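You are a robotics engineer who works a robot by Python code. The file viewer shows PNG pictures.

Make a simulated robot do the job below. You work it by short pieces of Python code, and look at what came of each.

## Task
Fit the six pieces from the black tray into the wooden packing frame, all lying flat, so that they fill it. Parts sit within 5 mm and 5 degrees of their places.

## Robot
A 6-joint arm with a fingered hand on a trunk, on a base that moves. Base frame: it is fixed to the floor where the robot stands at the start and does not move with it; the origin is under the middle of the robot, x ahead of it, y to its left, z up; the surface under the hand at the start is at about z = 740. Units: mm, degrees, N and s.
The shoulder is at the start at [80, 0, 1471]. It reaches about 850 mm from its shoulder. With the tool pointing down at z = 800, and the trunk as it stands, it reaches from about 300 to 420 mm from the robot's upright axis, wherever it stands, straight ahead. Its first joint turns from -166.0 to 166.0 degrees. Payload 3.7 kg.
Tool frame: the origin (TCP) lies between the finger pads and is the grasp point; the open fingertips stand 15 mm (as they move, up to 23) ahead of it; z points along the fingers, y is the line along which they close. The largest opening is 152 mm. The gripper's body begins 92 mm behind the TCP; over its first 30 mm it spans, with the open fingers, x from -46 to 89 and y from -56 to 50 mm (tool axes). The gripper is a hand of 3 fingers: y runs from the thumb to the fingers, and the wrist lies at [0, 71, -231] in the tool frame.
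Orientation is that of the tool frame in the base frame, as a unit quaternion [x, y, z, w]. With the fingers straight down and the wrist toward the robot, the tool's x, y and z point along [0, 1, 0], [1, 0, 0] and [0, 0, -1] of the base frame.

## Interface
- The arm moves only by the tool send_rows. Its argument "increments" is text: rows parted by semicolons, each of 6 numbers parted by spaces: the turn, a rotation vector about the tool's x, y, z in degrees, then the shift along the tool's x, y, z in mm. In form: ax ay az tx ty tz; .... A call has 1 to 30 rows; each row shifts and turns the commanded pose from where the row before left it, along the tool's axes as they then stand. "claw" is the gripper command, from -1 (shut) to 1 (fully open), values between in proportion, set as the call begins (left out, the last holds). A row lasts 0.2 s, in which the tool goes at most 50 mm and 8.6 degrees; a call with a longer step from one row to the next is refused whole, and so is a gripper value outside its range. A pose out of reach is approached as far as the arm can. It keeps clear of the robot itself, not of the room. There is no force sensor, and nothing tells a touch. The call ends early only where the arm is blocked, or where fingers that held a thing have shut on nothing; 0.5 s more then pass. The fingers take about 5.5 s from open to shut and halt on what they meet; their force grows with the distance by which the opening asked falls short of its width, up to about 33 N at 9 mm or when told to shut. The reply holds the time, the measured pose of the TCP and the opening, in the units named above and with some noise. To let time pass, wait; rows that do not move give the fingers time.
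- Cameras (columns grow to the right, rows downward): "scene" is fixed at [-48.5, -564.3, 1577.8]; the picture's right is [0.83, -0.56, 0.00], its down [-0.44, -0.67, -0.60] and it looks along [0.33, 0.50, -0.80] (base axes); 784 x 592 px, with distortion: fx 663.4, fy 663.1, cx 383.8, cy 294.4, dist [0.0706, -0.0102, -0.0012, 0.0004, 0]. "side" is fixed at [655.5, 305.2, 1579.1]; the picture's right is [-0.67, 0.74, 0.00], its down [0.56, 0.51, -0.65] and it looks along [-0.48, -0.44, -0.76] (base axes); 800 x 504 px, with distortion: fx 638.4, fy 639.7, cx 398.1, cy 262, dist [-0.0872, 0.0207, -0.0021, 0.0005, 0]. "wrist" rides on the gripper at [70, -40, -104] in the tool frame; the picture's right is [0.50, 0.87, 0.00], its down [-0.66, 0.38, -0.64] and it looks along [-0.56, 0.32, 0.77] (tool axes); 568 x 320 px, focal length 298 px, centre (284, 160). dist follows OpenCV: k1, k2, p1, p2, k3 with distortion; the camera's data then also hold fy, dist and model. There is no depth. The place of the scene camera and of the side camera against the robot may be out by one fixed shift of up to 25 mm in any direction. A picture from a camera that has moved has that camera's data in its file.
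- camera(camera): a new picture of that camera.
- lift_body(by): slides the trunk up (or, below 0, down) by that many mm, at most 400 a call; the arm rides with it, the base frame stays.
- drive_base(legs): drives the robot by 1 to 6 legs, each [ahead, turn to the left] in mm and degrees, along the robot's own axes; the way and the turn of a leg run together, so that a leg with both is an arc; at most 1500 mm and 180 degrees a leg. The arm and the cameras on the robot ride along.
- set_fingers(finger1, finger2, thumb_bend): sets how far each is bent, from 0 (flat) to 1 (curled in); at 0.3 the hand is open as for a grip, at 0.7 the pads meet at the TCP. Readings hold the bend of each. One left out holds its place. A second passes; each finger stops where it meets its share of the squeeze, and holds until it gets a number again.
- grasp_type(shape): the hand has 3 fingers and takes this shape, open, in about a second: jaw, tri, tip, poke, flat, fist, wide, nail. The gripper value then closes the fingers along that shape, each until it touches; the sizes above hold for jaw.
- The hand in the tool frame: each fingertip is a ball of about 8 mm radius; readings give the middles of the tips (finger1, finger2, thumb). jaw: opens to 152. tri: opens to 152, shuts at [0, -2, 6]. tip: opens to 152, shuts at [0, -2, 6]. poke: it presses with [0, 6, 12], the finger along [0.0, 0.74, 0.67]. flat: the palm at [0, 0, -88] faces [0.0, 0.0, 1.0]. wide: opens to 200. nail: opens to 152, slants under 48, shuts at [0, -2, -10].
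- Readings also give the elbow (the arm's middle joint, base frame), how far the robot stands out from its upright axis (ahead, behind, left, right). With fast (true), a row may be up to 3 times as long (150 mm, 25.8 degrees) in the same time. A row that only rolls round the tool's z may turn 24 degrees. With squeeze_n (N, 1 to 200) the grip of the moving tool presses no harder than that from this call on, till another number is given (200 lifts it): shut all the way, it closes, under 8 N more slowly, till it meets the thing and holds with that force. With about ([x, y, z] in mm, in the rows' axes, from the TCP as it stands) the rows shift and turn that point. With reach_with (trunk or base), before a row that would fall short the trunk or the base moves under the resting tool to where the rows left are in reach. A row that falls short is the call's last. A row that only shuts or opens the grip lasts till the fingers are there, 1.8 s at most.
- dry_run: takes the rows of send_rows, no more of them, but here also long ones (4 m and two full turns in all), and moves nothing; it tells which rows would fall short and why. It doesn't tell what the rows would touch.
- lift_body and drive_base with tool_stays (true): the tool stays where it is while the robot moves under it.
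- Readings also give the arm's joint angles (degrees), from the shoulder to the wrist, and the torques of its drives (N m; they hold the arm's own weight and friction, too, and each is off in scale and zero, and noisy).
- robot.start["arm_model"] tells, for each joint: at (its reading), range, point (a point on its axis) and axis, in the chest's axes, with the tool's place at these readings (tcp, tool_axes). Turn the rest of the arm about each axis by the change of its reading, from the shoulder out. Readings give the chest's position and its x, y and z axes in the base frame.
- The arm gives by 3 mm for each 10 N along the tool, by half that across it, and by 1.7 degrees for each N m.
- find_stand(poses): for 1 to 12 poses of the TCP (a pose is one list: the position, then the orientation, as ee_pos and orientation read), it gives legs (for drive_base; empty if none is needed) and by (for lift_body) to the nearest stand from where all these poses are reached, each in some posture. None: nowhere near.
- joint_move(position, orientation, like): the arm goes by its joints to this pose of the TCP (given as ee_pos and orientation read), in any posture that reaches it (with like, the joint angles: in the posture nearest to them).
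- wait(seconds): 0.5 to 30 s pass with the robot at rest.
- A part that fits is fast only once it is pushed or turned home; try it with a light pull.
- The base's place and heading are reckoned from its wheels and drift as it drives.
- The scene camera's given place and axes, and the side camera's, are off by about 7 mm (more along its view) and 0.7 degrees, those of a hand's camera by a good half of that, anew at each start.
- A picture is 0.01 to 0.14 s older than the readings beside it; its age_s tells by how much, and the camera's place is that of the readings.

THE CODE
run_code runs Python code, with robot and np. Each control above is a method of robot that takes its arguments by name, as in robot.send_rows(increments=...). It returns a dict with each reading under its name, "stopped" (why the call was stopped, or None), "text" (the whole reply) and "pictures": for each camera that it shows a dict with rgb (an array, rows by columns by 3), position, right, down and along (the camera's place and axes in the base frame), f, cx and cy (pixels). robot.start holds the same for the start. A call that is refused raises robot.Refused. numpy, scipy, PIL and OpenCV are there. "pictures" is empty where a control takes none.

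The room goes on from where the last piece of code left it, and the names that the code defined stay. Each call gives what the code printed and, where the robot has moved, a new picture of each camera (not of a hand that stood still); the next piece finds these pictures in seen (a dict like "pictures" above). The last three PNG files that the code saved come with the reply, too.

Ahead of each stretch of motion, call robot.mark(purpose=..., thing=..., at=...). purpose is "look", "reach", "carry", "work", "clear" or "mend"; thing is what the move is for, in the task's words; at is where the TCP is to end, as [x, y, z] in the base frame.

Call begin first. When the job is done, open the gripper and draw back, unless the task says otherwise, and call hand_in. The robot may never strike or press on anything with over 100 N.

Request:
begin()

```text
The code runs in /workdir/runs/start0.
t: 0.0
ee_pos: [328.8, 13.7, 798.3]
orientation: [0.707, 0.707, -0.001, -0.001]
gripper_width: 151.8
shape: jaw
bend: [0.3, 0.3, 0.3]
fingertips: [[72.2, 41.3, 5.8], [-72.8, 43.1, 6.4], [0.2, -84.0, 5.8]]
joint angles: [-2.5, 7.5, 0.0, 65.8, 1.7, -113.3, 2.6]
joint torques: [-0.23, 6.31, -0.04, 2.99, 0.05, -0.62, 0.04]
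elbow: [160.2, 6.3, 1137.1]
trunk travel left (down, up): [-831.0, 9.0]
robot x, y, heading: [3.1, -1.9, -0.1]
stands out: [452.0, 268.0, 304.0, 304.0]
chest position: [0.3, -0.3, 1470.5]
chest axes: [[1.0, 0.0, 0.0], [0.0, 1.0, 0.0], [0.0, 0.0, 1.0]]
at 0 s; pictures: scene, wrist, side
```

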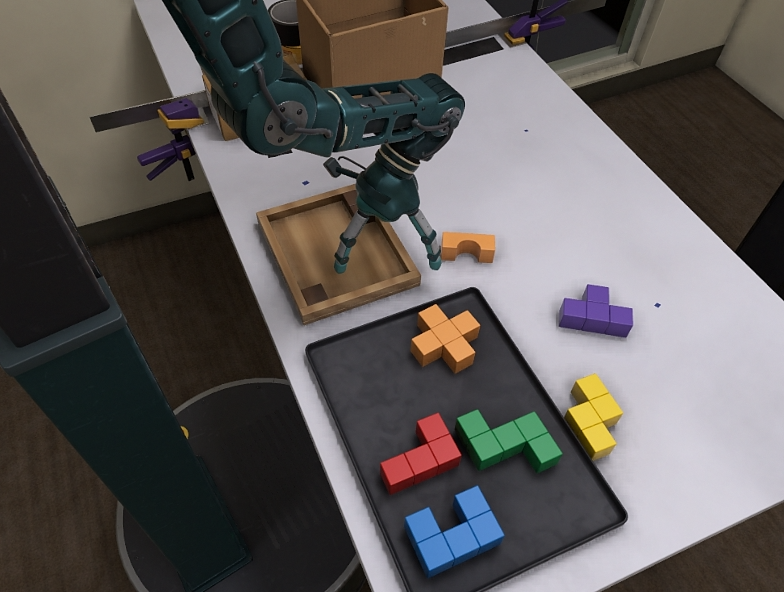

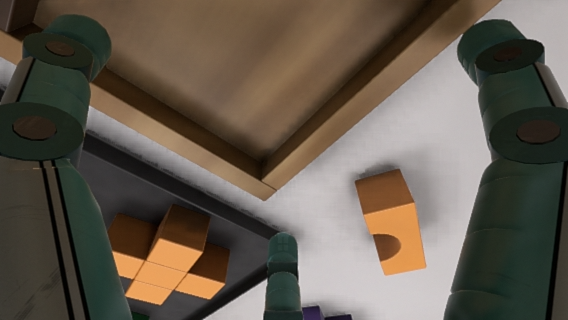

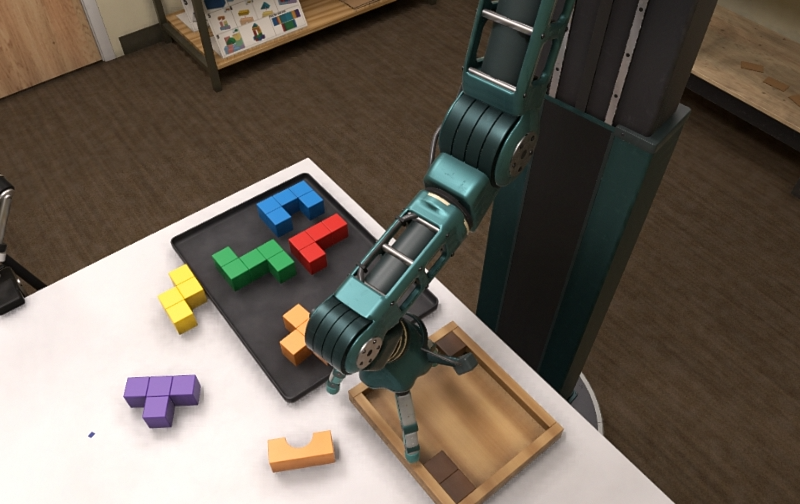

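```python
import cv2, json
from PIL import Image
print(robot.start.keys())
for k,v in robot.start.items():
    if k not in('pictures','text'): print(k,v)
P=robot.start['pictures']
for c,p in P.items():
    print(c,{k:v for k,v in p.items() if k!='rgb'},p['rgb'].shape)
def crop(p,x0,y0,x1,y1,s,name,interp=cv2.INTER_CUBIC):
    im=p['rgb'] if isinstance(p,dict) else p
    c=cv2.resize(np.ascontiguousarray(im[y0:y1,x0:x1]),None,fx=s,fy=s,interpolation=interp)
    Image.fromarray(c).save(name)
crop(P['scene'],240,170,440,340,5,'a.png')
crop(P['side'],335,305,575,504,5,'b.png')
crop(P['scene'],360,270,660,592,4,'c.png')
```

```text
dict_keys(['stopped', 'text', 't', 'ee_pos', 'orientation', 'gripper_width', 'shape', 'bend', 'fingertips', 'joint angles', 'joint torques', 'elbow', 'trunk travel left (down, up)', 'robot x, y, heading', 'stands out', 'chest position', 'chest axes', 'pictures', 'arm_model'])
stopped None
t 0.0
ee_pos [328.8, 13.7, 798.3]
orientation [0.707, 0.707, -0.001, -0.001]
gripper_width 151.8
shape jaw
bend [0.3, 0.3, 0.3]
fingertips [[72.2, 41.3, 5.8], [-72.8, 43.1, 6.4], [0.2, -84.0, 5.8]]
joint angles [-2.5, 7.5, 0.0, 65.8, 1.7, -113.3, 2.6]
joint torques [-0.23, 6.31, -0.04, 2.99, 0.05, -0.62, 0.04]
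elbow [160.2, 6.3, 1137.1]
trunk travel left (down, up) [-831.0, 9.0]
robot x, y, heading [3.1, -1.9, -0.1]
stands out [452.0, 268.0, 304.0, 304.0]
chest position [0.3, -0.3, 1470.5]
chest axes [[1.0, 0.0, 0.0], [0.0, 1.0, 0.0], [0.0, 0.0, 1.0]]
arm_model {'at': [-2.48, 7.55, 0.0, 65.84, 1.72, -113.35, 2.57], 'range': [[-164.0, 164.0], [-66.0, 124.0], [0.0, 0.0], [2.0, 147.0], [-164.0, 164.0], [-115.0, 55.0], [-172.0, 172.0]], 'point': [[80.0, 0.0, 98.3], [80.0, 0.0, 0.1], [93.4, 0.6, -101.4], [159.5, 3.4, -333.7], [229.7, 6.5, -391.2], [400.0, 13.9, -442.1], [355.1, 13.8, -495.7]], 'axis': [[0.0, 0.0, -1.0], [0.0433, -0.9991, 0.0], [0.0, 0.0, 0.0], [0.0433, -0.9991, 0.0], [0.9574, 0.0415, -0.2858], [0.0347, -0.999, -0.0288], [-0.6427, -0.0002, -0.7661]], 'slides': [False, False, False, False, False, False, False], 'tcp': [329.4, 13.8, -672.7], 'tool_axes': [[-0.0004, 1.0, 0.0], [1.0, 0.0004, 0.0001], [0.0001, 0.0, -1.0]]}
scene {'position': array([ -48.5, -564.3, 1577.8]), 'right': array([ 0.8315, -0.5555,  0.    ]), 'down': array([-0.4448, -0.6659, -0.599 ]), 'along': array([ 0.3327,  0.4981, -0.8008]), 'f': 663.4, 'cx': 383.8, 'cy': 294.4, 'fy': 663.1, 'dist': array([ 0.0706, -0.0102, -0.0012,  0.0004,  0.    ]), 'model': 'radial', 'age_s': 0.048} (592, 784, 3)
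wrist {'position': array([290.5,  84.3, 901.9]), 'right': array([8.654e-01, 5.009e-01, 3.000e-04]), 'down': array([ 0.3835, -0.663 ,  0.6428]), 'along': array([ 0.3222, -0.5562, -0.7661]), 'f': 297.7, 'cx': 284.0, 'cy': 160.0, 'age_s': 0.028} (320, 568, 3)
side {'position': array([ 655.5,  305.2, 1579.1]), 'right': array([-0.6726,  0.7401,  0.    ]), 'down': array([ 0.5627,  0.5114, -0.6494]), 'along': array([-0.4806, -0.4368, -0.7604]), 'f': 638.4, 'cx': 398.1, 'cy': 262.0, 'fy': 639.7, 'dist': array([-0.0872,  0.0207, -0.0021,  0.0005,  0.    ]), 'model': 'radial', 'age_s': 0.053} (504, 800, 3)
at 0 s; pictures: a.png, b.png, c.png
```

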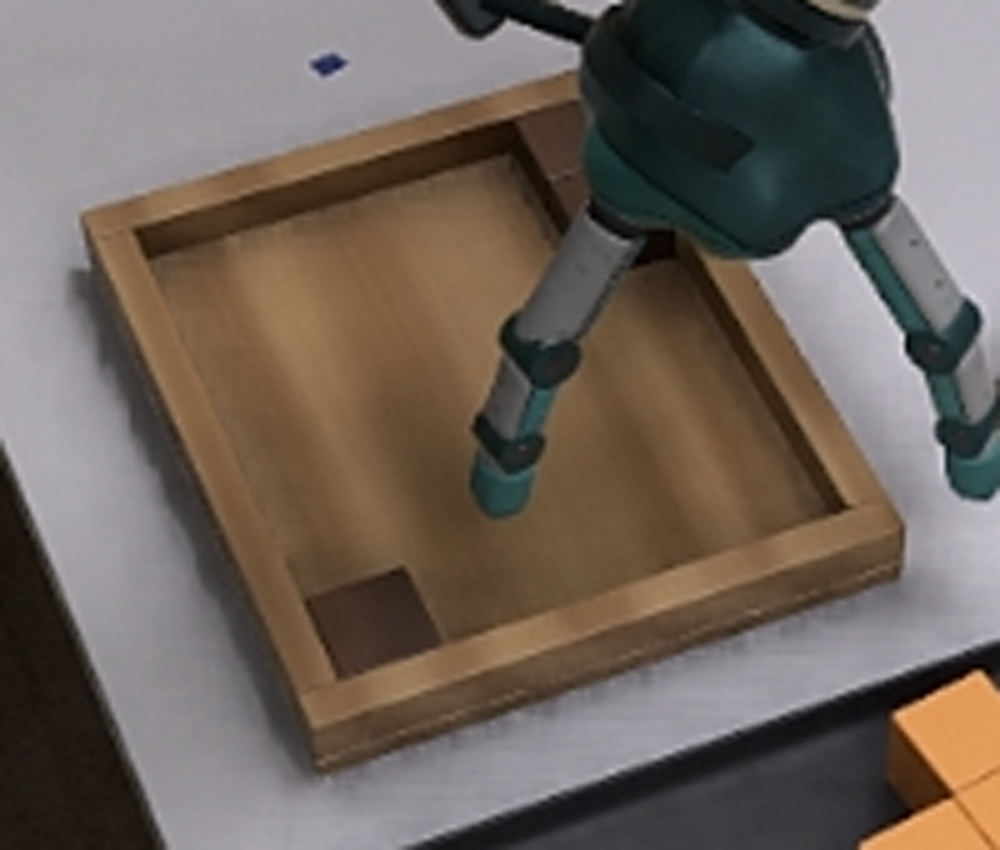

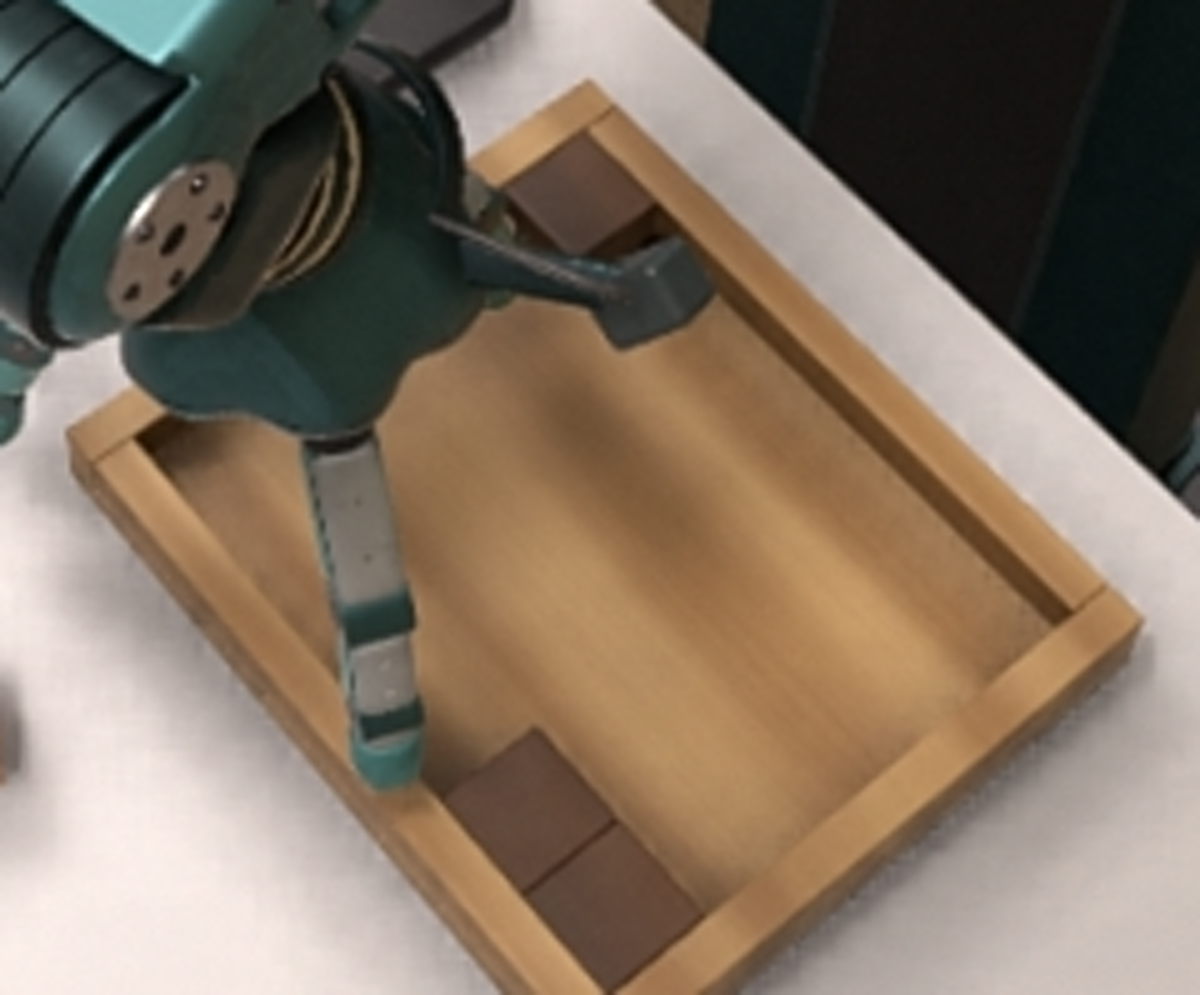

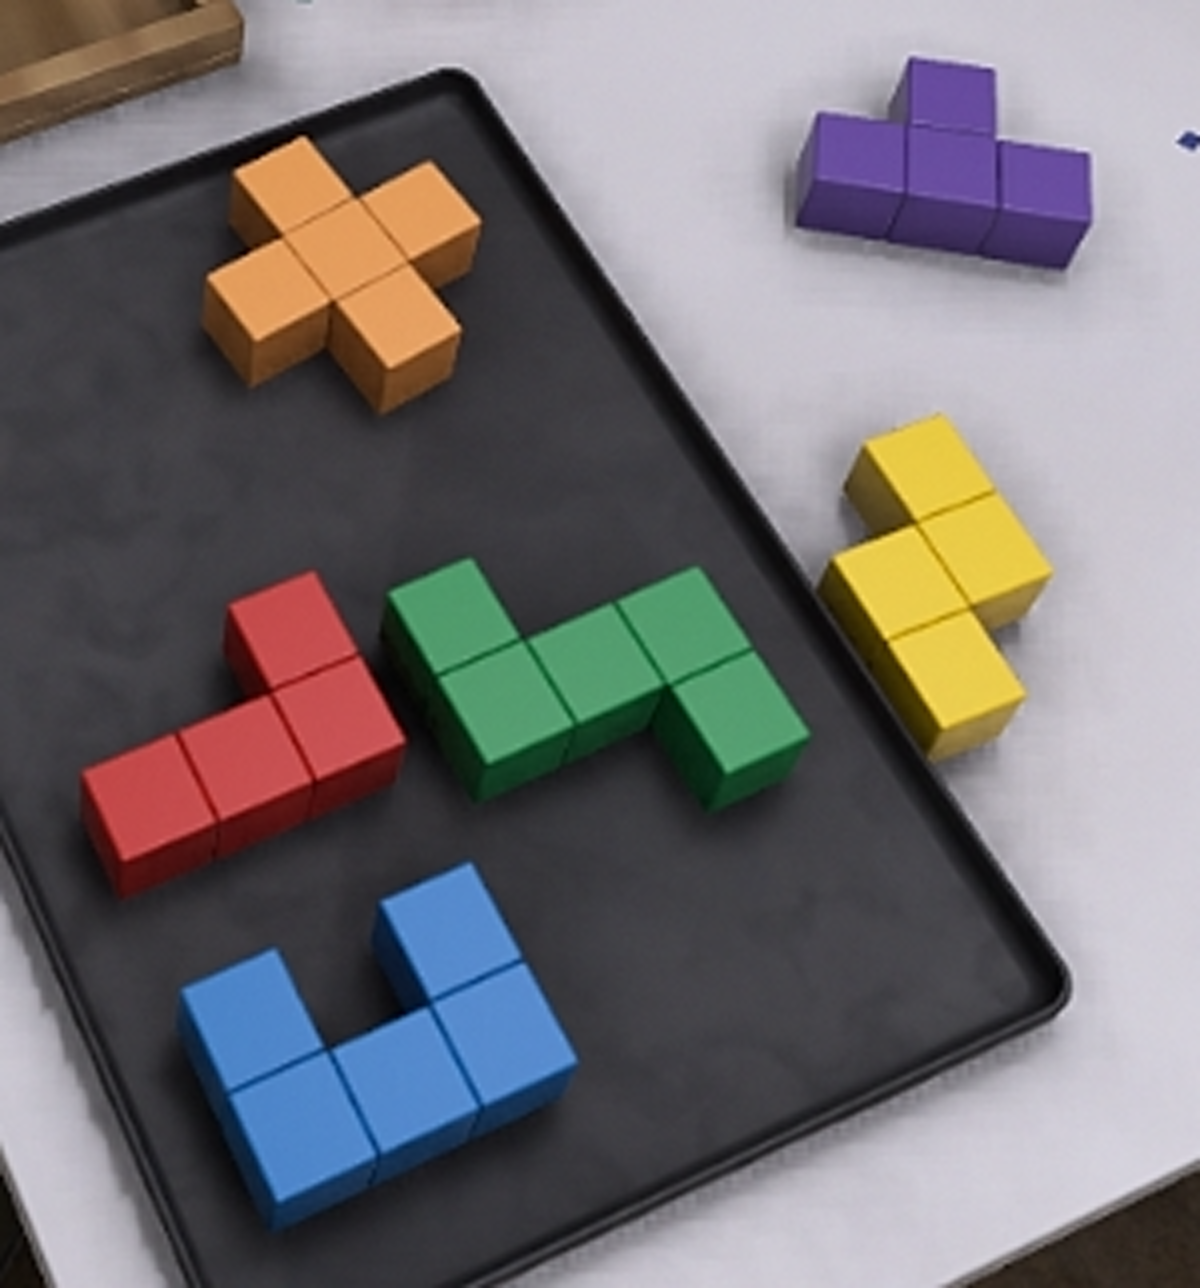

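```python
from scipy.spatial.transform import Rotation as Rot
from scipy.optimize import least_squares
def avgpic(c,n=6):
    ps=[robot.camera(camera=c) for i in range(n)]
    pp=[r['pictures'][c] for r in ps]
    p=dict(pp[-1]); p['rgbf']=np.mean([q['rgb'].astype(np.float32) for q in pp],0); p['rgb']=np.clip(p['rgbf']+.5,0,255).astype(np.uint8)
    for k in('position','right','down','along'): p[k]=np.mean([q[k] for q in pp],0)
    p['reply']={k:v for k,v in ps[-1].items() if k!='pictures'}
    return p
S0={c:avgpic(c) for c in('scene','side','wrist')}
print(S0['wrist']['reply'])
def KD(p):
    K=np.array([[p['f'],0,p['cx']],[0,p.get('fy',p['f']),p['cy']],[0,0,1.]])
    return K,np.array(p.get('dist',np.zeros(5)),float)
def Rc(p):
    R=np.array([p['right'],p['down'],p['along']],float)
    u,s,vt=np.linalg.svd(R); return u@vt
def proj(p,X):
    X=np.atleast_2d(np.array(X,float)); K,D=KD(p)
    Y=(X-p['position'])@Rc(p).T
    x=Y[:,0]/Y[:,2]; y=Y[:,1]/Y[:,2]; r2=x*x+y*y
    k=1+D[0]*r2+D[1]*r2*r2+D[4]*r2**3
    xd=x*k+2*D[2]*x*y+D[3]*(r2+2*x*x); yd=y*k+D[2]*(r2+2*y*y)+2*D[3]*x*y
    return np.c_[K[0,0]*xd+K[0,2],K[1,1]*yd+K[1,2]]
def rays(p,uv):
    K,D=KD(p); uv=np.array(uv,float).reshape(-1,1,2)
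    n=cv2.undistortPoints(uv,K,D).reshape(-1,2)
    d=np.c_[n,np.ones(len(n))]@Rc(p); return d/np.linalg.norm(d,axis=1)[:,None]
def onz(p,uv,z):
    d=rays(p,uv); t=(z-p['position'][2])/d[:,2]; return p['position']+d*t[:,None]
def tri(obs):
    A=np.zeros((3,3));b=np.zeros(3)
    for p,uv in obs:
        d=rays(p,uv)[0];M=np.eye(3)-np.outer(d,d);A+=M;b+=M@p['position']
    X=np.linalg.solve(A,b)
    return X,[np.linalg.norm(np.cross(rays(p,uv)[0],X-p['position'])) for p,uv in obs]
def top(p,z,x0,x1,y0,y1,s):
    # picture up = +x, picture left = +y
    xs=x1-(np.arange(int((x1-x0)*s))+.5)/s; ys=y1-(np.arange(int((y1-y0)*s))+.5)/s
    YY,XX=np.meshgrid(ys,xs)
    uv=proj(p,np.c_[XX.ravel(),YY.ravel(),np.full(XX.size,z)]).astype(np.float32)
    return cv2.remap(p['rgb'],uv[:,0].reshape(XX.shape),uv[:,1].reshape(XX.shape),cv2.INTER_CUBIC)
def grid(im,x0,x1,y0,y1,s,st=50):
    im=im.copy()
    for x in range(int(np.ceil(x0/st)*st),int(x1)+1,st):
        r=int((x1-x)*s); cv2.line(im,(0,r),(12,r),(255,255,0),1); cv2.putText(im,str(x),(14,r+4),0,.4,(255,255,0),1)
        for y in range(int(np.ceil(y0/st)*st),int(y1)+1,st): cv2.circle(im,(int((y1-y)*s),r),1,(0,255,255),-1)
    for y in range(int(np.ceil(y0/st)*st),int(y1)+1,st):
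        c=int((y1-y)*s); cv2.line(im,(c,0),(c,12),(255,255,0),1); cv2.putText(im,str(y),(c-12,24),0,.4,(255,255,0),1)
    return im
for c,n in(('scene','a.png'),('side','b.png')):
    Image.fromarray(grid(top(S0[c],770,130,650,-480,250,1.8),130,650,-480,250,1.8)).save(n)
crop(S0['side'],110,160,370,440,4,'c.png')
```

```text
{'stopped': None, 'text': 'taken', 'taken': ''}
at 0 s; pictures: a.png, b.png, c.png
```

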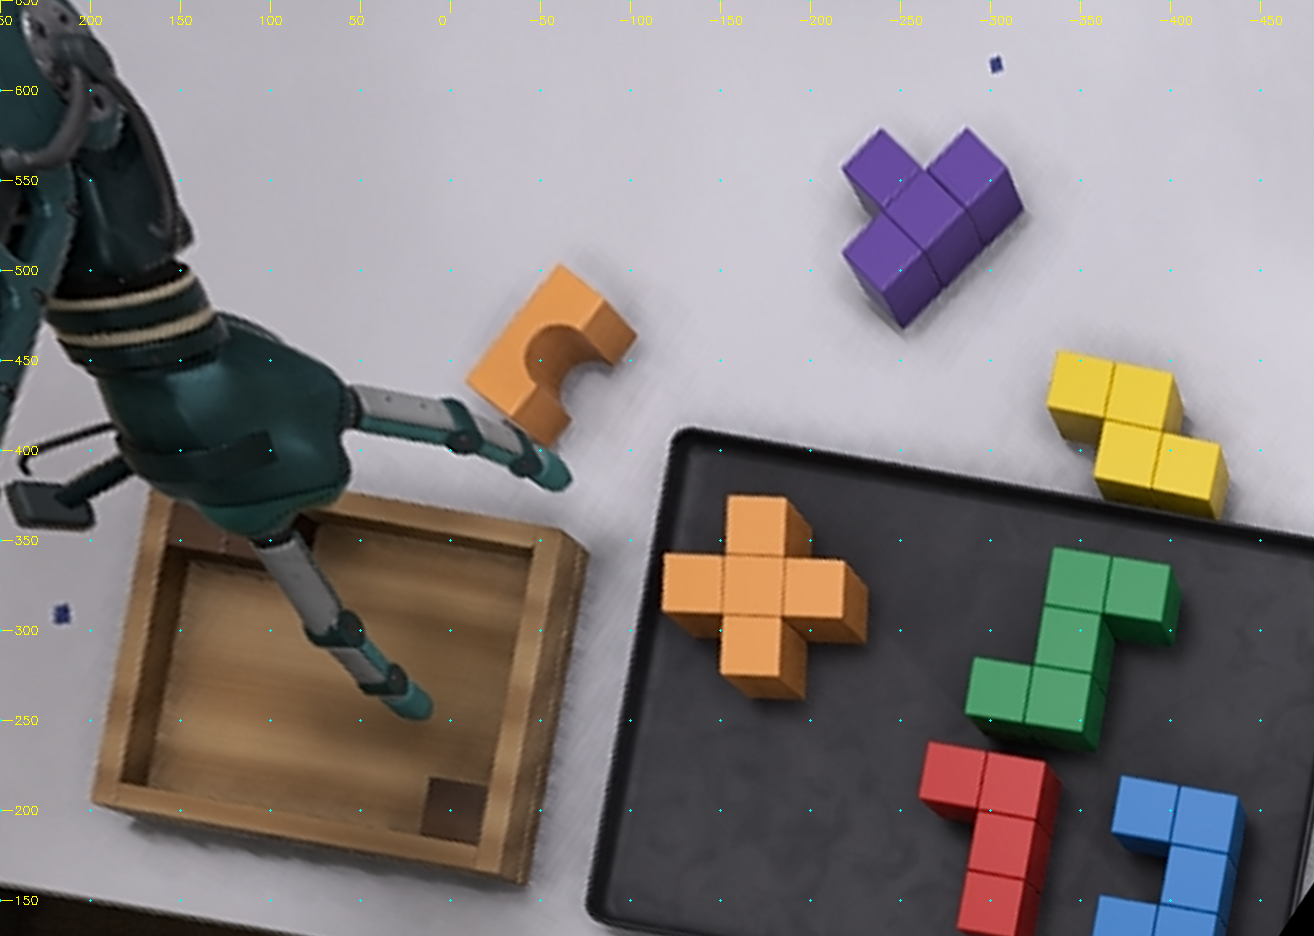

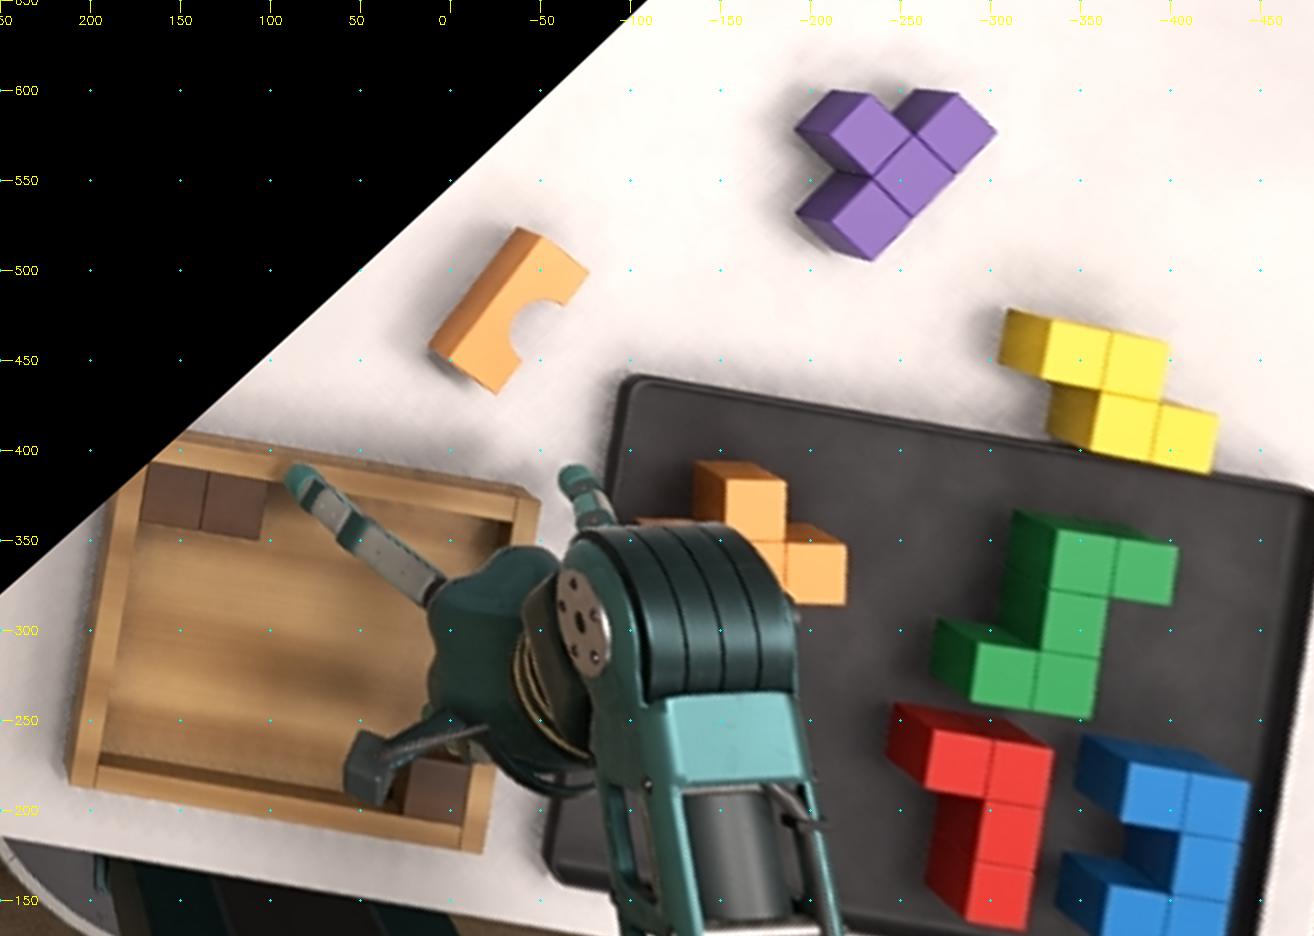

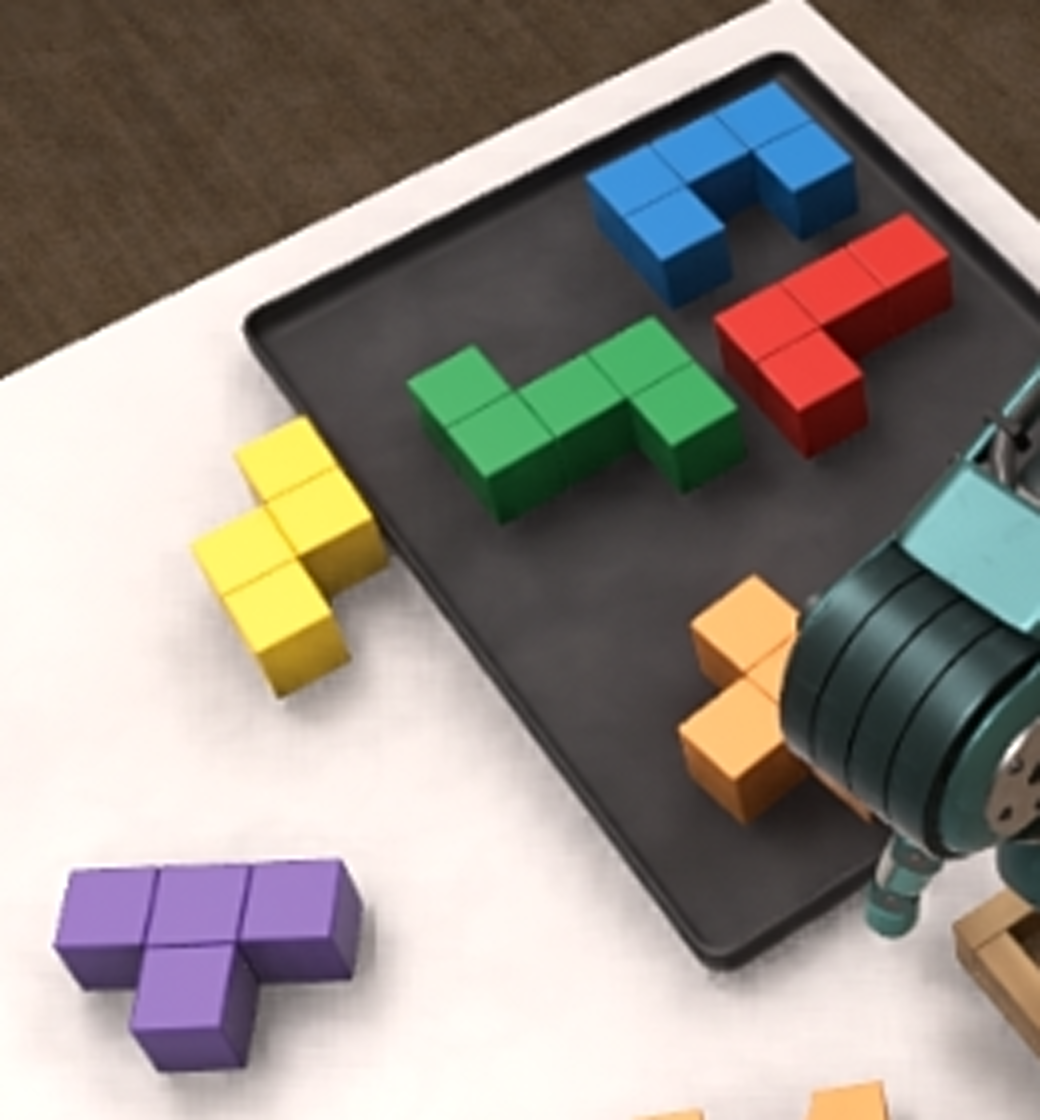

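```python
# cells as (i,j): i along local +x, j along local +y (about the base axes at yaw 0)
PC={'orange':[(0,0),(1,0),(-1,0),(0,1),(0,-1)],
'green':[(0,0),(1,0),(-1,0),(1,-1),(-1,1)],
'red':[(0,0),(1,0),(-1,0),(1,1)],
'blue':[(0,0),(1,0),(-1,0),(1,1),(-1,1)],
'yellow':[(0,0),(0,1),(-1,0),(-1,-1)],
'purple':[(0,0),(1,0),(-1,0),(0,1)]}
BL={(4,5),(4,4),(0,0)}
free={(i,j) for i in range(5) for j in range(6)}-BL
def rot(c,k):
    for _ in range(k%4): c=(-c[1],c[0])
    return c
def solve(flip):
    pl={}
    for n,cs in PC.items():
        L={}
        for f in ([0,1] if flip else [0]):
            for k in range(4):
                r=[rot((a,-b if f else b),k) for a,b in cs]
                for o in free:
                    s=frozenset((a+o[0],b+o[1]) for a,b in r)
                    if s<=free and s not in L: L[s]=(f,k,o)
        pl[n]=L
    out=[]
    def rec(rem,left,cur):
        if not left: out.append(dict(cur));return
        c=min(rem)
        for n in left:
            for s,v in pl[n].items():
                if c in s and s<=rem: rec(rem-s,[m for m in left if m!=n],cur+[(n,(s,v))])
    rec(frozenset(free),list(PC),[]); return out
for fl in(0,1):
    sols=solve(fl); print('flip',fl,len(sols))
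    for s in sols:
        for i in range(4,-1,-1): print(' '.join(next((n[0] for n in s if (i,j) in s[n][0]),'#') for j in range(5,-1,-1)))
        print({n:s[n][1] for n in s})
crop(S0['wrist'],0,0,568,320,2.5,'a.png')
crop(S0['scene'],240,170,460,340,5,'b.png')
crop(S0['side'],315,305,575,504,5,'c.png')
```

```text
flip 0 1
# # r g g p
r r r g p p
b b g g o p
b y y o o o
b b y y o #
{'orange': (0, 0, (1, 1)), 'yellow': (0, 0, (1, 3)), 'blue': (0, 2, (1, 5)), 'purple': (0, 0, (3, 0)), 'green': (0, 0, (3, 2)), 'red': (0, 3, (3, 4))}
flip 1 1
# # r g g p
r r r g p p
b b g g o p
b y y o o o
b b y y o #
{'orange': (0, 0, (1, 1)), 'yellow': (0, 0, (1, 3)), 'blue': (0, 2, (1, 5)), 'purple': (0, 0, (3, 0)), 'green': (0, 0, (3, 2)), 'red': (0, 3, (3, 4))}
at 0 s; pictures: a.png, b.png, c.png
```

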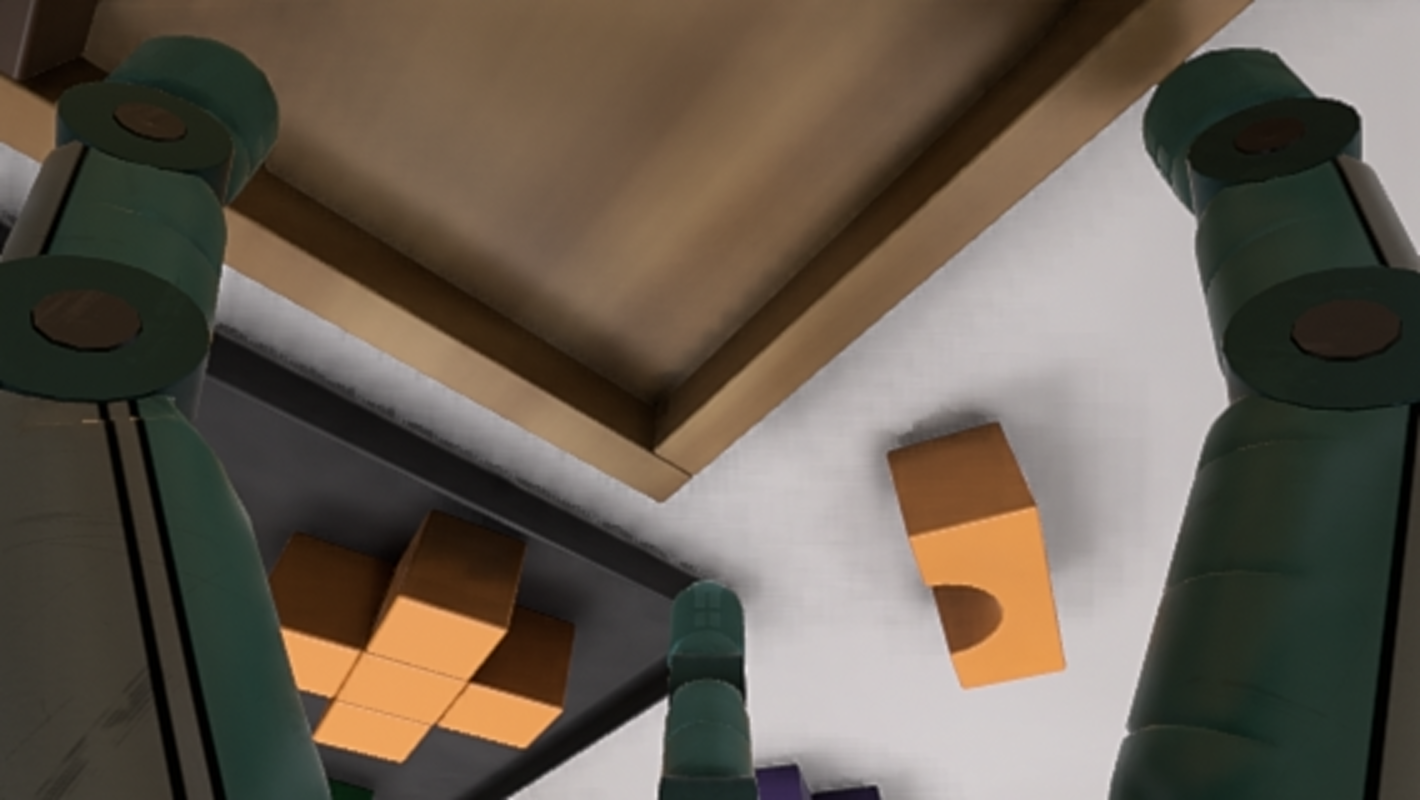

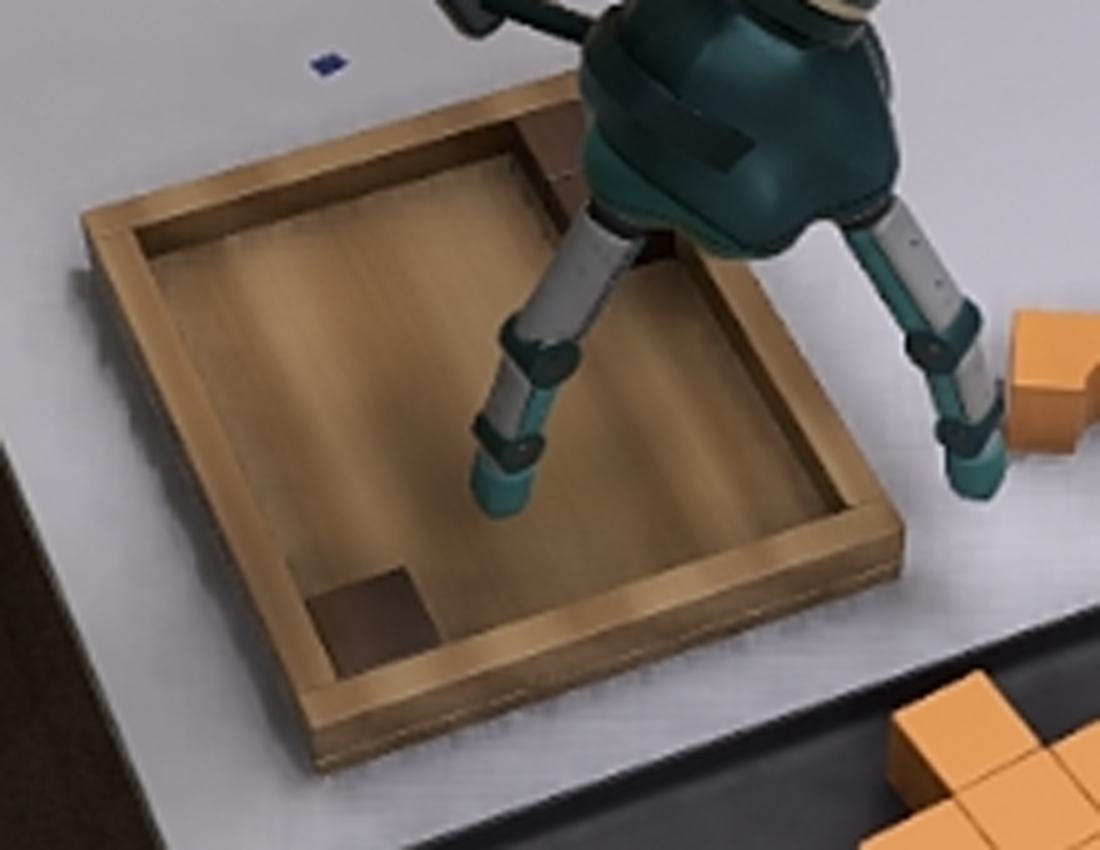

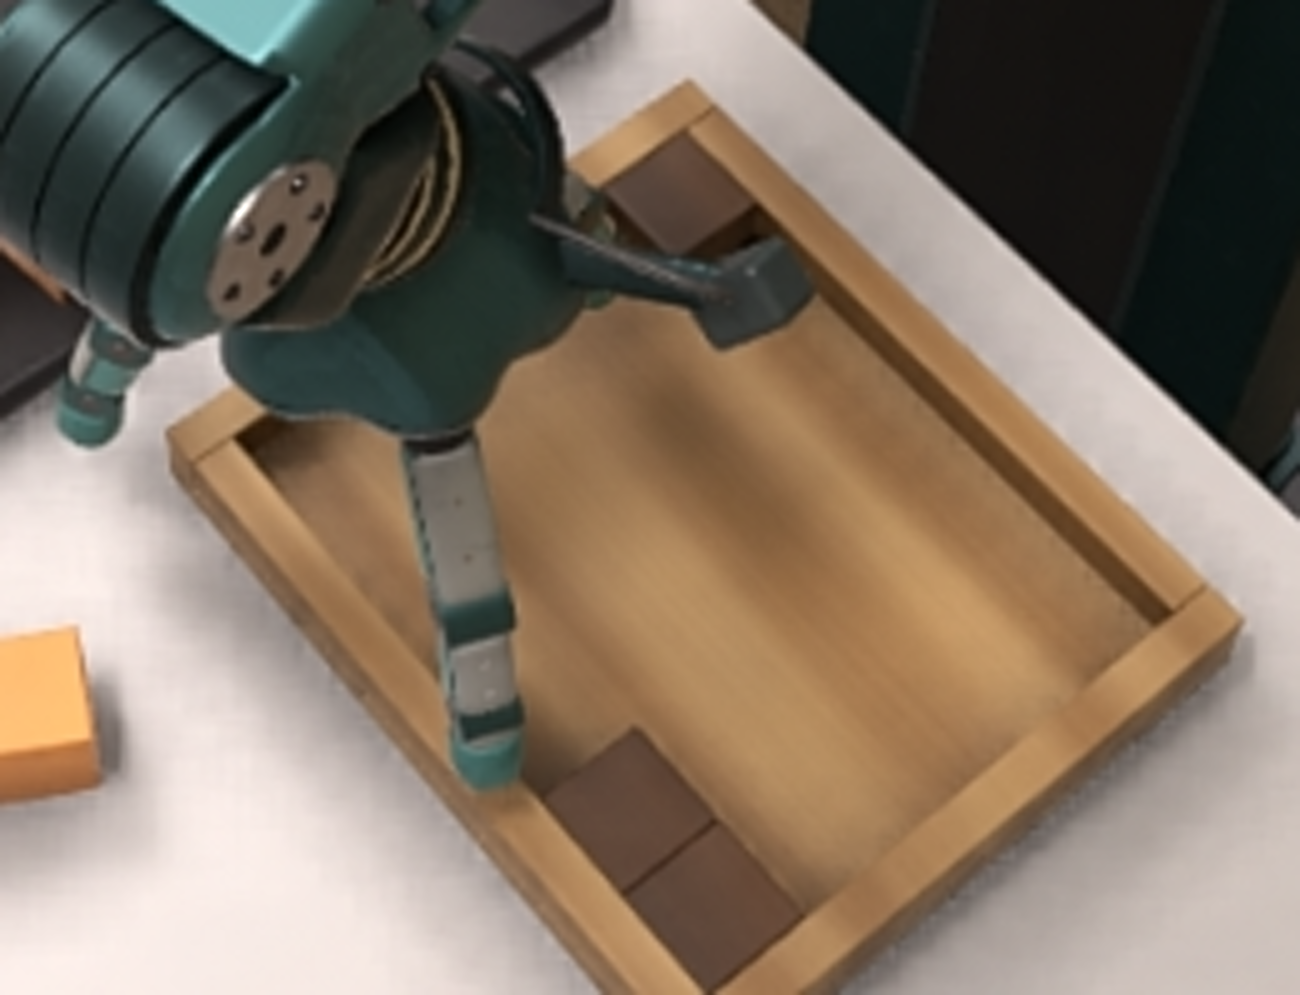

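```python
SOL={n:v[1] for n,v in solve(0)[0].items()}
def px(o,s,uv): return np.array(o)+(np.array(uv)+.5)/s-.5
OB=[]
def add(cam,o,s,name,L):
    for l,uv in L: OB.append((cam,name,l,px(o,s,uv)))
a=('scene',(360,270),4)
add(*a,'orange',[((.5,1.5,1),(303,136)),((-.5,1.5,1),(233,174)),((1.5,.5,1),(432,161)),((1.5,-.5,1),(482,220)),((.5,-1.5,1),(462,327)),((-.5,-1.5,1),(388,368)),((-1.5,-.5,1),(254,343)),((-1.5,.5,1),(206,279)),((-.5,-1.5,0),(381,413)),((-1.5,-.5,0),(250,386))])
add(*a,'green',[((-1.5,1.5,1),(388,592)),((-.5,1.5,1),(470,558)),((1.5,.5,1),(698,567)),((1.5,-1.5,1),(809,735)),((.5,-1.5,1),(725,776)),((-1.5,-.5,1),(487,766)),((.5,-1.5,0),(711,810)),((-1.5,-.5,0),(478,802))])
add(*a,'red',[((1.5,1.5,1),(315,571)),((.5,1.5,1),(228,605)),((1.5,-.5,1),(405,740)),((-1.5,-.5,1),(123,862)),((-1.5,.5,1),(82,772)),((-1.5,-.5,0),(124,897))])
add(*a,'blue',[((1.5,1.5,1),(470,863)),((.5,1.5,1),(380,901)),((1.5,-.5,1),(577,1060)),((-1.5,-.5,1),(277,1201)),((-1.5,1.5,1),(181,989)),((-.5,1.5,1),(275,949))])
add(*a,'yellow',[((.5,1.5,1),(941,414)),((-.5,1.5,1),(864,444)),((.5,-.5,1),(1052,572)),((-.5,-1.5,1),(1025,695)),((-1.5,-1.5,1),(946,730)),((-1.5,.5,1),(834,558))])
add(*a,'purple',[((-1.5,.5,1),(819,113)),((-1.5,-.5,1),(811,181)),((1.5,.5,1),(1090,153)),((1.5,-.5,1),(1091,222)),((-.5,1.5,1),(910,57)),((.5,1.5,1),(995,68)),((1.5,-.5,0),(1066,268)),((-1.5,-.5,0),(796,226))])
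a=('side',(110,160),4)
add(*a,'blue',[((1.5,-.5,1),(586,178)),((-1.5,-.5,1),(777,82)),((-1.5,1.5,1),(853,158)),((-.5,1.5,1),(793,192)),((1.5,1.5,1),(665,264)),((.5,1.5,1),(726,228)),((1.5,1.5,0),(674,307)),((-.5,1.5,0),(801,238))])
add(*a,'red',[((1.5,-.5,1),(714,319)),((-1.5,-.5,1),(908,213)),((-1.5,.5,1),(949,254)),((1.5,1.5,1),(799,411)),((.5,1.5,1),(862,373)),((1.5,1.5,0),(808,457))])
add(*a,'green',[((1.5,-1.5,1),(407,381)),((.5,-1.5,1),(473,345)),((-1.5,-.5,1),(652,316)),((-1.5,1.5,1),(738,406)),((-.5,1.5,1),(673,444)),((1.5,.5,1),(488,477)),((1.5,.5,0),(502,522)),((-.5,1.5,0),(683,491))])
add(*a,'yellow',[((-1.5,-1.5,1),(303,417)),((-.5,-1.5,1),(235,452)),((.5,-.5,1),(192,545)),((.5,1.5,1),(262,652)),((-.5,1.5,1),(333,615)),((-1.5,.5,1),(373,517)),((.5,1.5,0),(280,697))])
add(*a,'purple',[((1.5,-.5,1),(71,871)),((-1.5,-.5,1),(341,859)),((-1.5,.5,1),(333,935)),((1.5,.5,1),(54,947)),((.5,1.5,1),(131,1029)),((-.5,1.5,1),(223,1025)),((.5,1.5,0),(157,1071)),((-.5,1.5,0),(246,1068))])
add(*a,'orange',[((-.5,-1.5,1),(755,575)),((.5,-1.5,1),(691,623)),((1.5,-.5,1),(679,729)),((1.5,.5,1),(733,782)),((1.5,.5,0),(744,823))])
a=('wrist',(0,0),2.5)
add(*a,'orange',[((-.5,1.5,1),(397,596)),((.5,1.5,1),(506,626)),((1.5,.5,1),(563,709)),((1.5,-.5,1),(526,747)),((.5,-1.5,1),(403,762)),((-.5,-1.5,1),(314,740)),((-.5,1.5,0),(431,511)),((.5,1.5,0),(526,543)),((1.5,.5,0),(574,624)),((-1.5,.5,0),(295,533))])
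add(*a,'frame',[((1,-1,'ot'),(662,502)),((1,-1,'it'),(653,451)),((1,-1,'if'),(657,402))])
add('scene',(240,170),5,'frame',[((-1,1,'ot'),(81,215)),((-1,-1,'ot'),(312,729)),((1,-1,'ot'),(905,526)),((-1,1,'it'),(133,229)),((1,-1,'it'),(848,508)),((-1,-1,'it'),(336,680)),((-1,-1,'ob'),(319,773)),((1,-1,'ob'),(899,574))])
add('side',(315,305),5,'frame',[((-1,-1,'ot'),(690,79)),((1,-1,'ot'),(166,434)),((-1,1,'ot'),(1243,620)),((1,-1,'it'),(234,437)),((-1,1,'it'),(1171,613)),((-1,-1,'it'),(688,131)),((1,1,'it'),(712,992))])
R0=Rot.from_quat([.7071,.7071,0,0]).as_matrix(); p0=np.array([329.2,13.8,798.1])
tips0=[p0+R0@np.array(t) for t in([73,42,6],[-73,42,6],[0,-84,6])]
add('scene',(240,170),5,'pt',[(tips0[2],(501,489)),(tips0[1],(975,472))])
add('side',(315,305),5,'pt',[(tips0[1],(90,417)),(tips0[0],(487,758))])
add('wrist',(0,0),2.5,'pt',[(tips0[1],(707,612))])
X={'c':33.,'g':.5,'h':32.,'zt':740.,'ztray':743.,'fa':84.,'fb':101.,'fw':13.,'fh':25.,'ff':5.}
for n,v in dict(orange=(330,-168,-2),green=(300,-345,-8),red=(185,-308,-9),blue=(168,-415,-9),yellow=(440,-383,-10),purple=(540,-260,-45),frame=(280,75,-9)).items():
    X[n+'.x'],X[n+'.y'],X[n+'.a']=map(float,v)
for c in('scene','side','wrist'):
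    for k in range(6): X[f'{c}.{k}']=0.
for k in range(3): X[f'sh.{k}']=0.
def Rz(a): return Rot.from_euler('z',a,degrees=True).as_matrix()
def corr(p,c,X):
    q=dict(p); R=Rc(p); d=np.array([X[f'{c}.{k}'] for k in range(6)])
    R2=Rot.from_rotvec(np.radians(d[3:])).as_matrix().T@R
    q['position']=p['position']+d[:3]@R+(0 if c=='wrist' else np.array([X[f'sh.{k}'] for k in range(3)]))
    q['right'],q['down'],q['along']=R2; return q
def mpt(X,name,l):
    if name=='pt': return l
    if name=='frame':
        w=X['fw'] if l[2][0]=='o' else 0
        v=[l[0]*(X['fa']+w),l[1]*(X['fb']+w),X['zt']+{'t':X['fh'],'b':0,'f':X['ff']}[l[2][1]]]
    else:
        cs=[q for q in PC[name] if abs(q[0]-l[0])<.6 and abs(q[1]-l[1])<.6]; assert len(cs)==1,(name,l)
        q=cs[0]; z0=X['zt'] if name in('yellow','purple') else X['ztray']
        v=[l[0]*X['c']-np.sign(l[0]-q[0])*X['g'],l[1]*X['c']-np.sign(l[1]-q[1])*X['g'],z0+l[2]*X['h']]
    return Rz(X[name+'.a'])@np.array(v)+[X[name+'.x'],X[name+'.y'],0]
keys=list(X)
def priors(X):
    r=[]
    for c,s in(('scene',1),('side',1),('wrist',.55)):
        r+=[X[f'{c}.{k}']/(s*[4,4,7,.45,.45,.45][k]) for k in range(6)]
    r+=[X[f'sh.{k}']/12 for k in range(3)]+[(X['zt']-740)/4]
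    return r
def res(v):
    X=dict(zip(keys,v)); C={c:corr(S0[c],c,X) for c in S0}; r=[]
    for cam,name,l,uv in OB: r+=list((proj(C[cam],mpt(X,name,l))[0]-uv)/(1.0 if name=='pt' else .35))
    return np.r_[r,priors(X)]
o=least_squares(res,[X[k] for k in keys]); X=dict(zip(keys,o.x)); sd=np.sqrt(np.diag(np.linalg.inv(o.jac.T@o.jac)))
for k,s in zip(keys,sd): print(k,round(X[k],2),round(s,2),end=' | ')
r=o.fun[:2*len(OB)].reshape(-1,2); print('\nrms',r.std())
for ob,e in zip(OB,r):
    if np.abs(e).max()>1.8 or ob[1]=='pt': print(ob[:3],e.round(1))
```

```text
c 34.06 0.19 | g 1.18 0.07 | h 31.33 0.24 | zt 742.23 0.89 | ztray 746.58 0.83 | fa 85.32 0.48 | fb 101.89 0.55 | fw 13.5 0.19 | fh 27.47 0.52 | ff 9.09 0.66 | orange.x 316.8 0.67 | orange.y -163.73 1.06 | orange.a -1.6 0.19 | green.x 287.62 1.08 | green.y -339.51 1.86 | green.a -8.5 0.22 | red.x 172.55 1.29 | red.y -303.09 1.75 | red.a -9.62 0.23 | blue.x 153.97 1.56 | blue.y -410.25 2.26 | blue.a -9.63 0.23 | yellow.x 427.6 1.23 | yellow.y -377.35 2.07 | yellow.a -10.71 0.24 | purple.x 532.23 1.3 | purple.y -255.94 1.59 | purple.a -44.22 0.24 | frame.x 274.54 0.74 | frame.y 79.95 0.84 | frame.a -9.75 0.18 | scene.0 -1.57 3.28 | scene.1 -3.39 3.55 | scene.2 -1.62 4.67 | scene.3 0.13 0.12 | scene.4 0.38 0.12 | scene.5 -0.55 0.15 | side.0 -0.67 3.27 | side.1 -1.22 3.48 | side.2 10.15 4.79 | side.3 -0.21 0.08 | side.4 0.01 0.13 | side.5 0.18 0.15 | wrist.0 -1.83 0.73 | wrist.1 1.75 0.67 | wrist.2 -0.39 1.29 | wrist.3 0.09 0.13 | wrist.4 0.15 0.16 | wrist.5 -0.04 0.15 | sh.0 -16.22 3.23 | sh.1 2.58 3.28 | sh.2 6.57 4.58 | 
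rms 0.9815973503155682
('scene', 'orange', (1.5, 0.5, 1)) [-2. -0.]
('scene', 'green', (0.5, -1.5, 0)) [-2.   1.5]
('scene', 'green', (-1.5, -0.5, 0)) [-1.9  1.1]
('scene', 'purple', (-1.5, -0.5, 1)) [ 3.2 -1.4]
('side', 'blue', (1.5, 1.5, 1)) [-1.4 -2.8]
('side', 'yellow', (0.5, 1.5, 1)) [-2.1  0.3]
('side', 'yellow', (-0.5, 1.5, 1)) [ 0.  -1.8]
('side', 'orange', (1.5, 0.5, 1)) [ 1.2 -1.9]
('wrist', 'orange', (-0.5, 1.5, 1)) [ 1.9 -1.4]
('wrist', 'orange', (0.5, 1.5, 1)) [-0.9  3. ]
('wrist', 'orange', (0.5, -1.5, 1)) [ 0.2 -1.8]
('wrist', 'orange', (0.5, 1.5, 0)) [-0.8  2. ]
('wrist', 'orange', (1.5, 0.5, 0)) [1.9 3.1]
('wrist', 'orange', (-1.5, 0.5, 0)) [-1.9  0.8]
('scene', 'frame', (-1, -1, 'it')) [ 1.9 -0.5]
('scene', 'frame', (-1, -1, 'ob')) [0.5 3. ]
('scene', 'frame', (1, -1, 'ob')) [0.4 1.9]
('side', 'frame', (1, 1, 'it')) [-2.7  2.3]
('scene', 'pt', array([245.2,  13.8, 792.1])) [0.8 0.2]
('scene', 'pt', array([371.2, -59.2, 792.1])) [-0.2 -0.1]
('side', 'pt', array([371.2, -59.2, 792.1])) [0.6 0.1]
('side', 'pt', array([371.2,  86.8, 792.1])) [ 0.1 -1.3]
('wrist', 'pt', array([371.2, -59.2, 792.1])) [0.3 0.1]
at 0 s; pictures: none, as the robot has not moved
```

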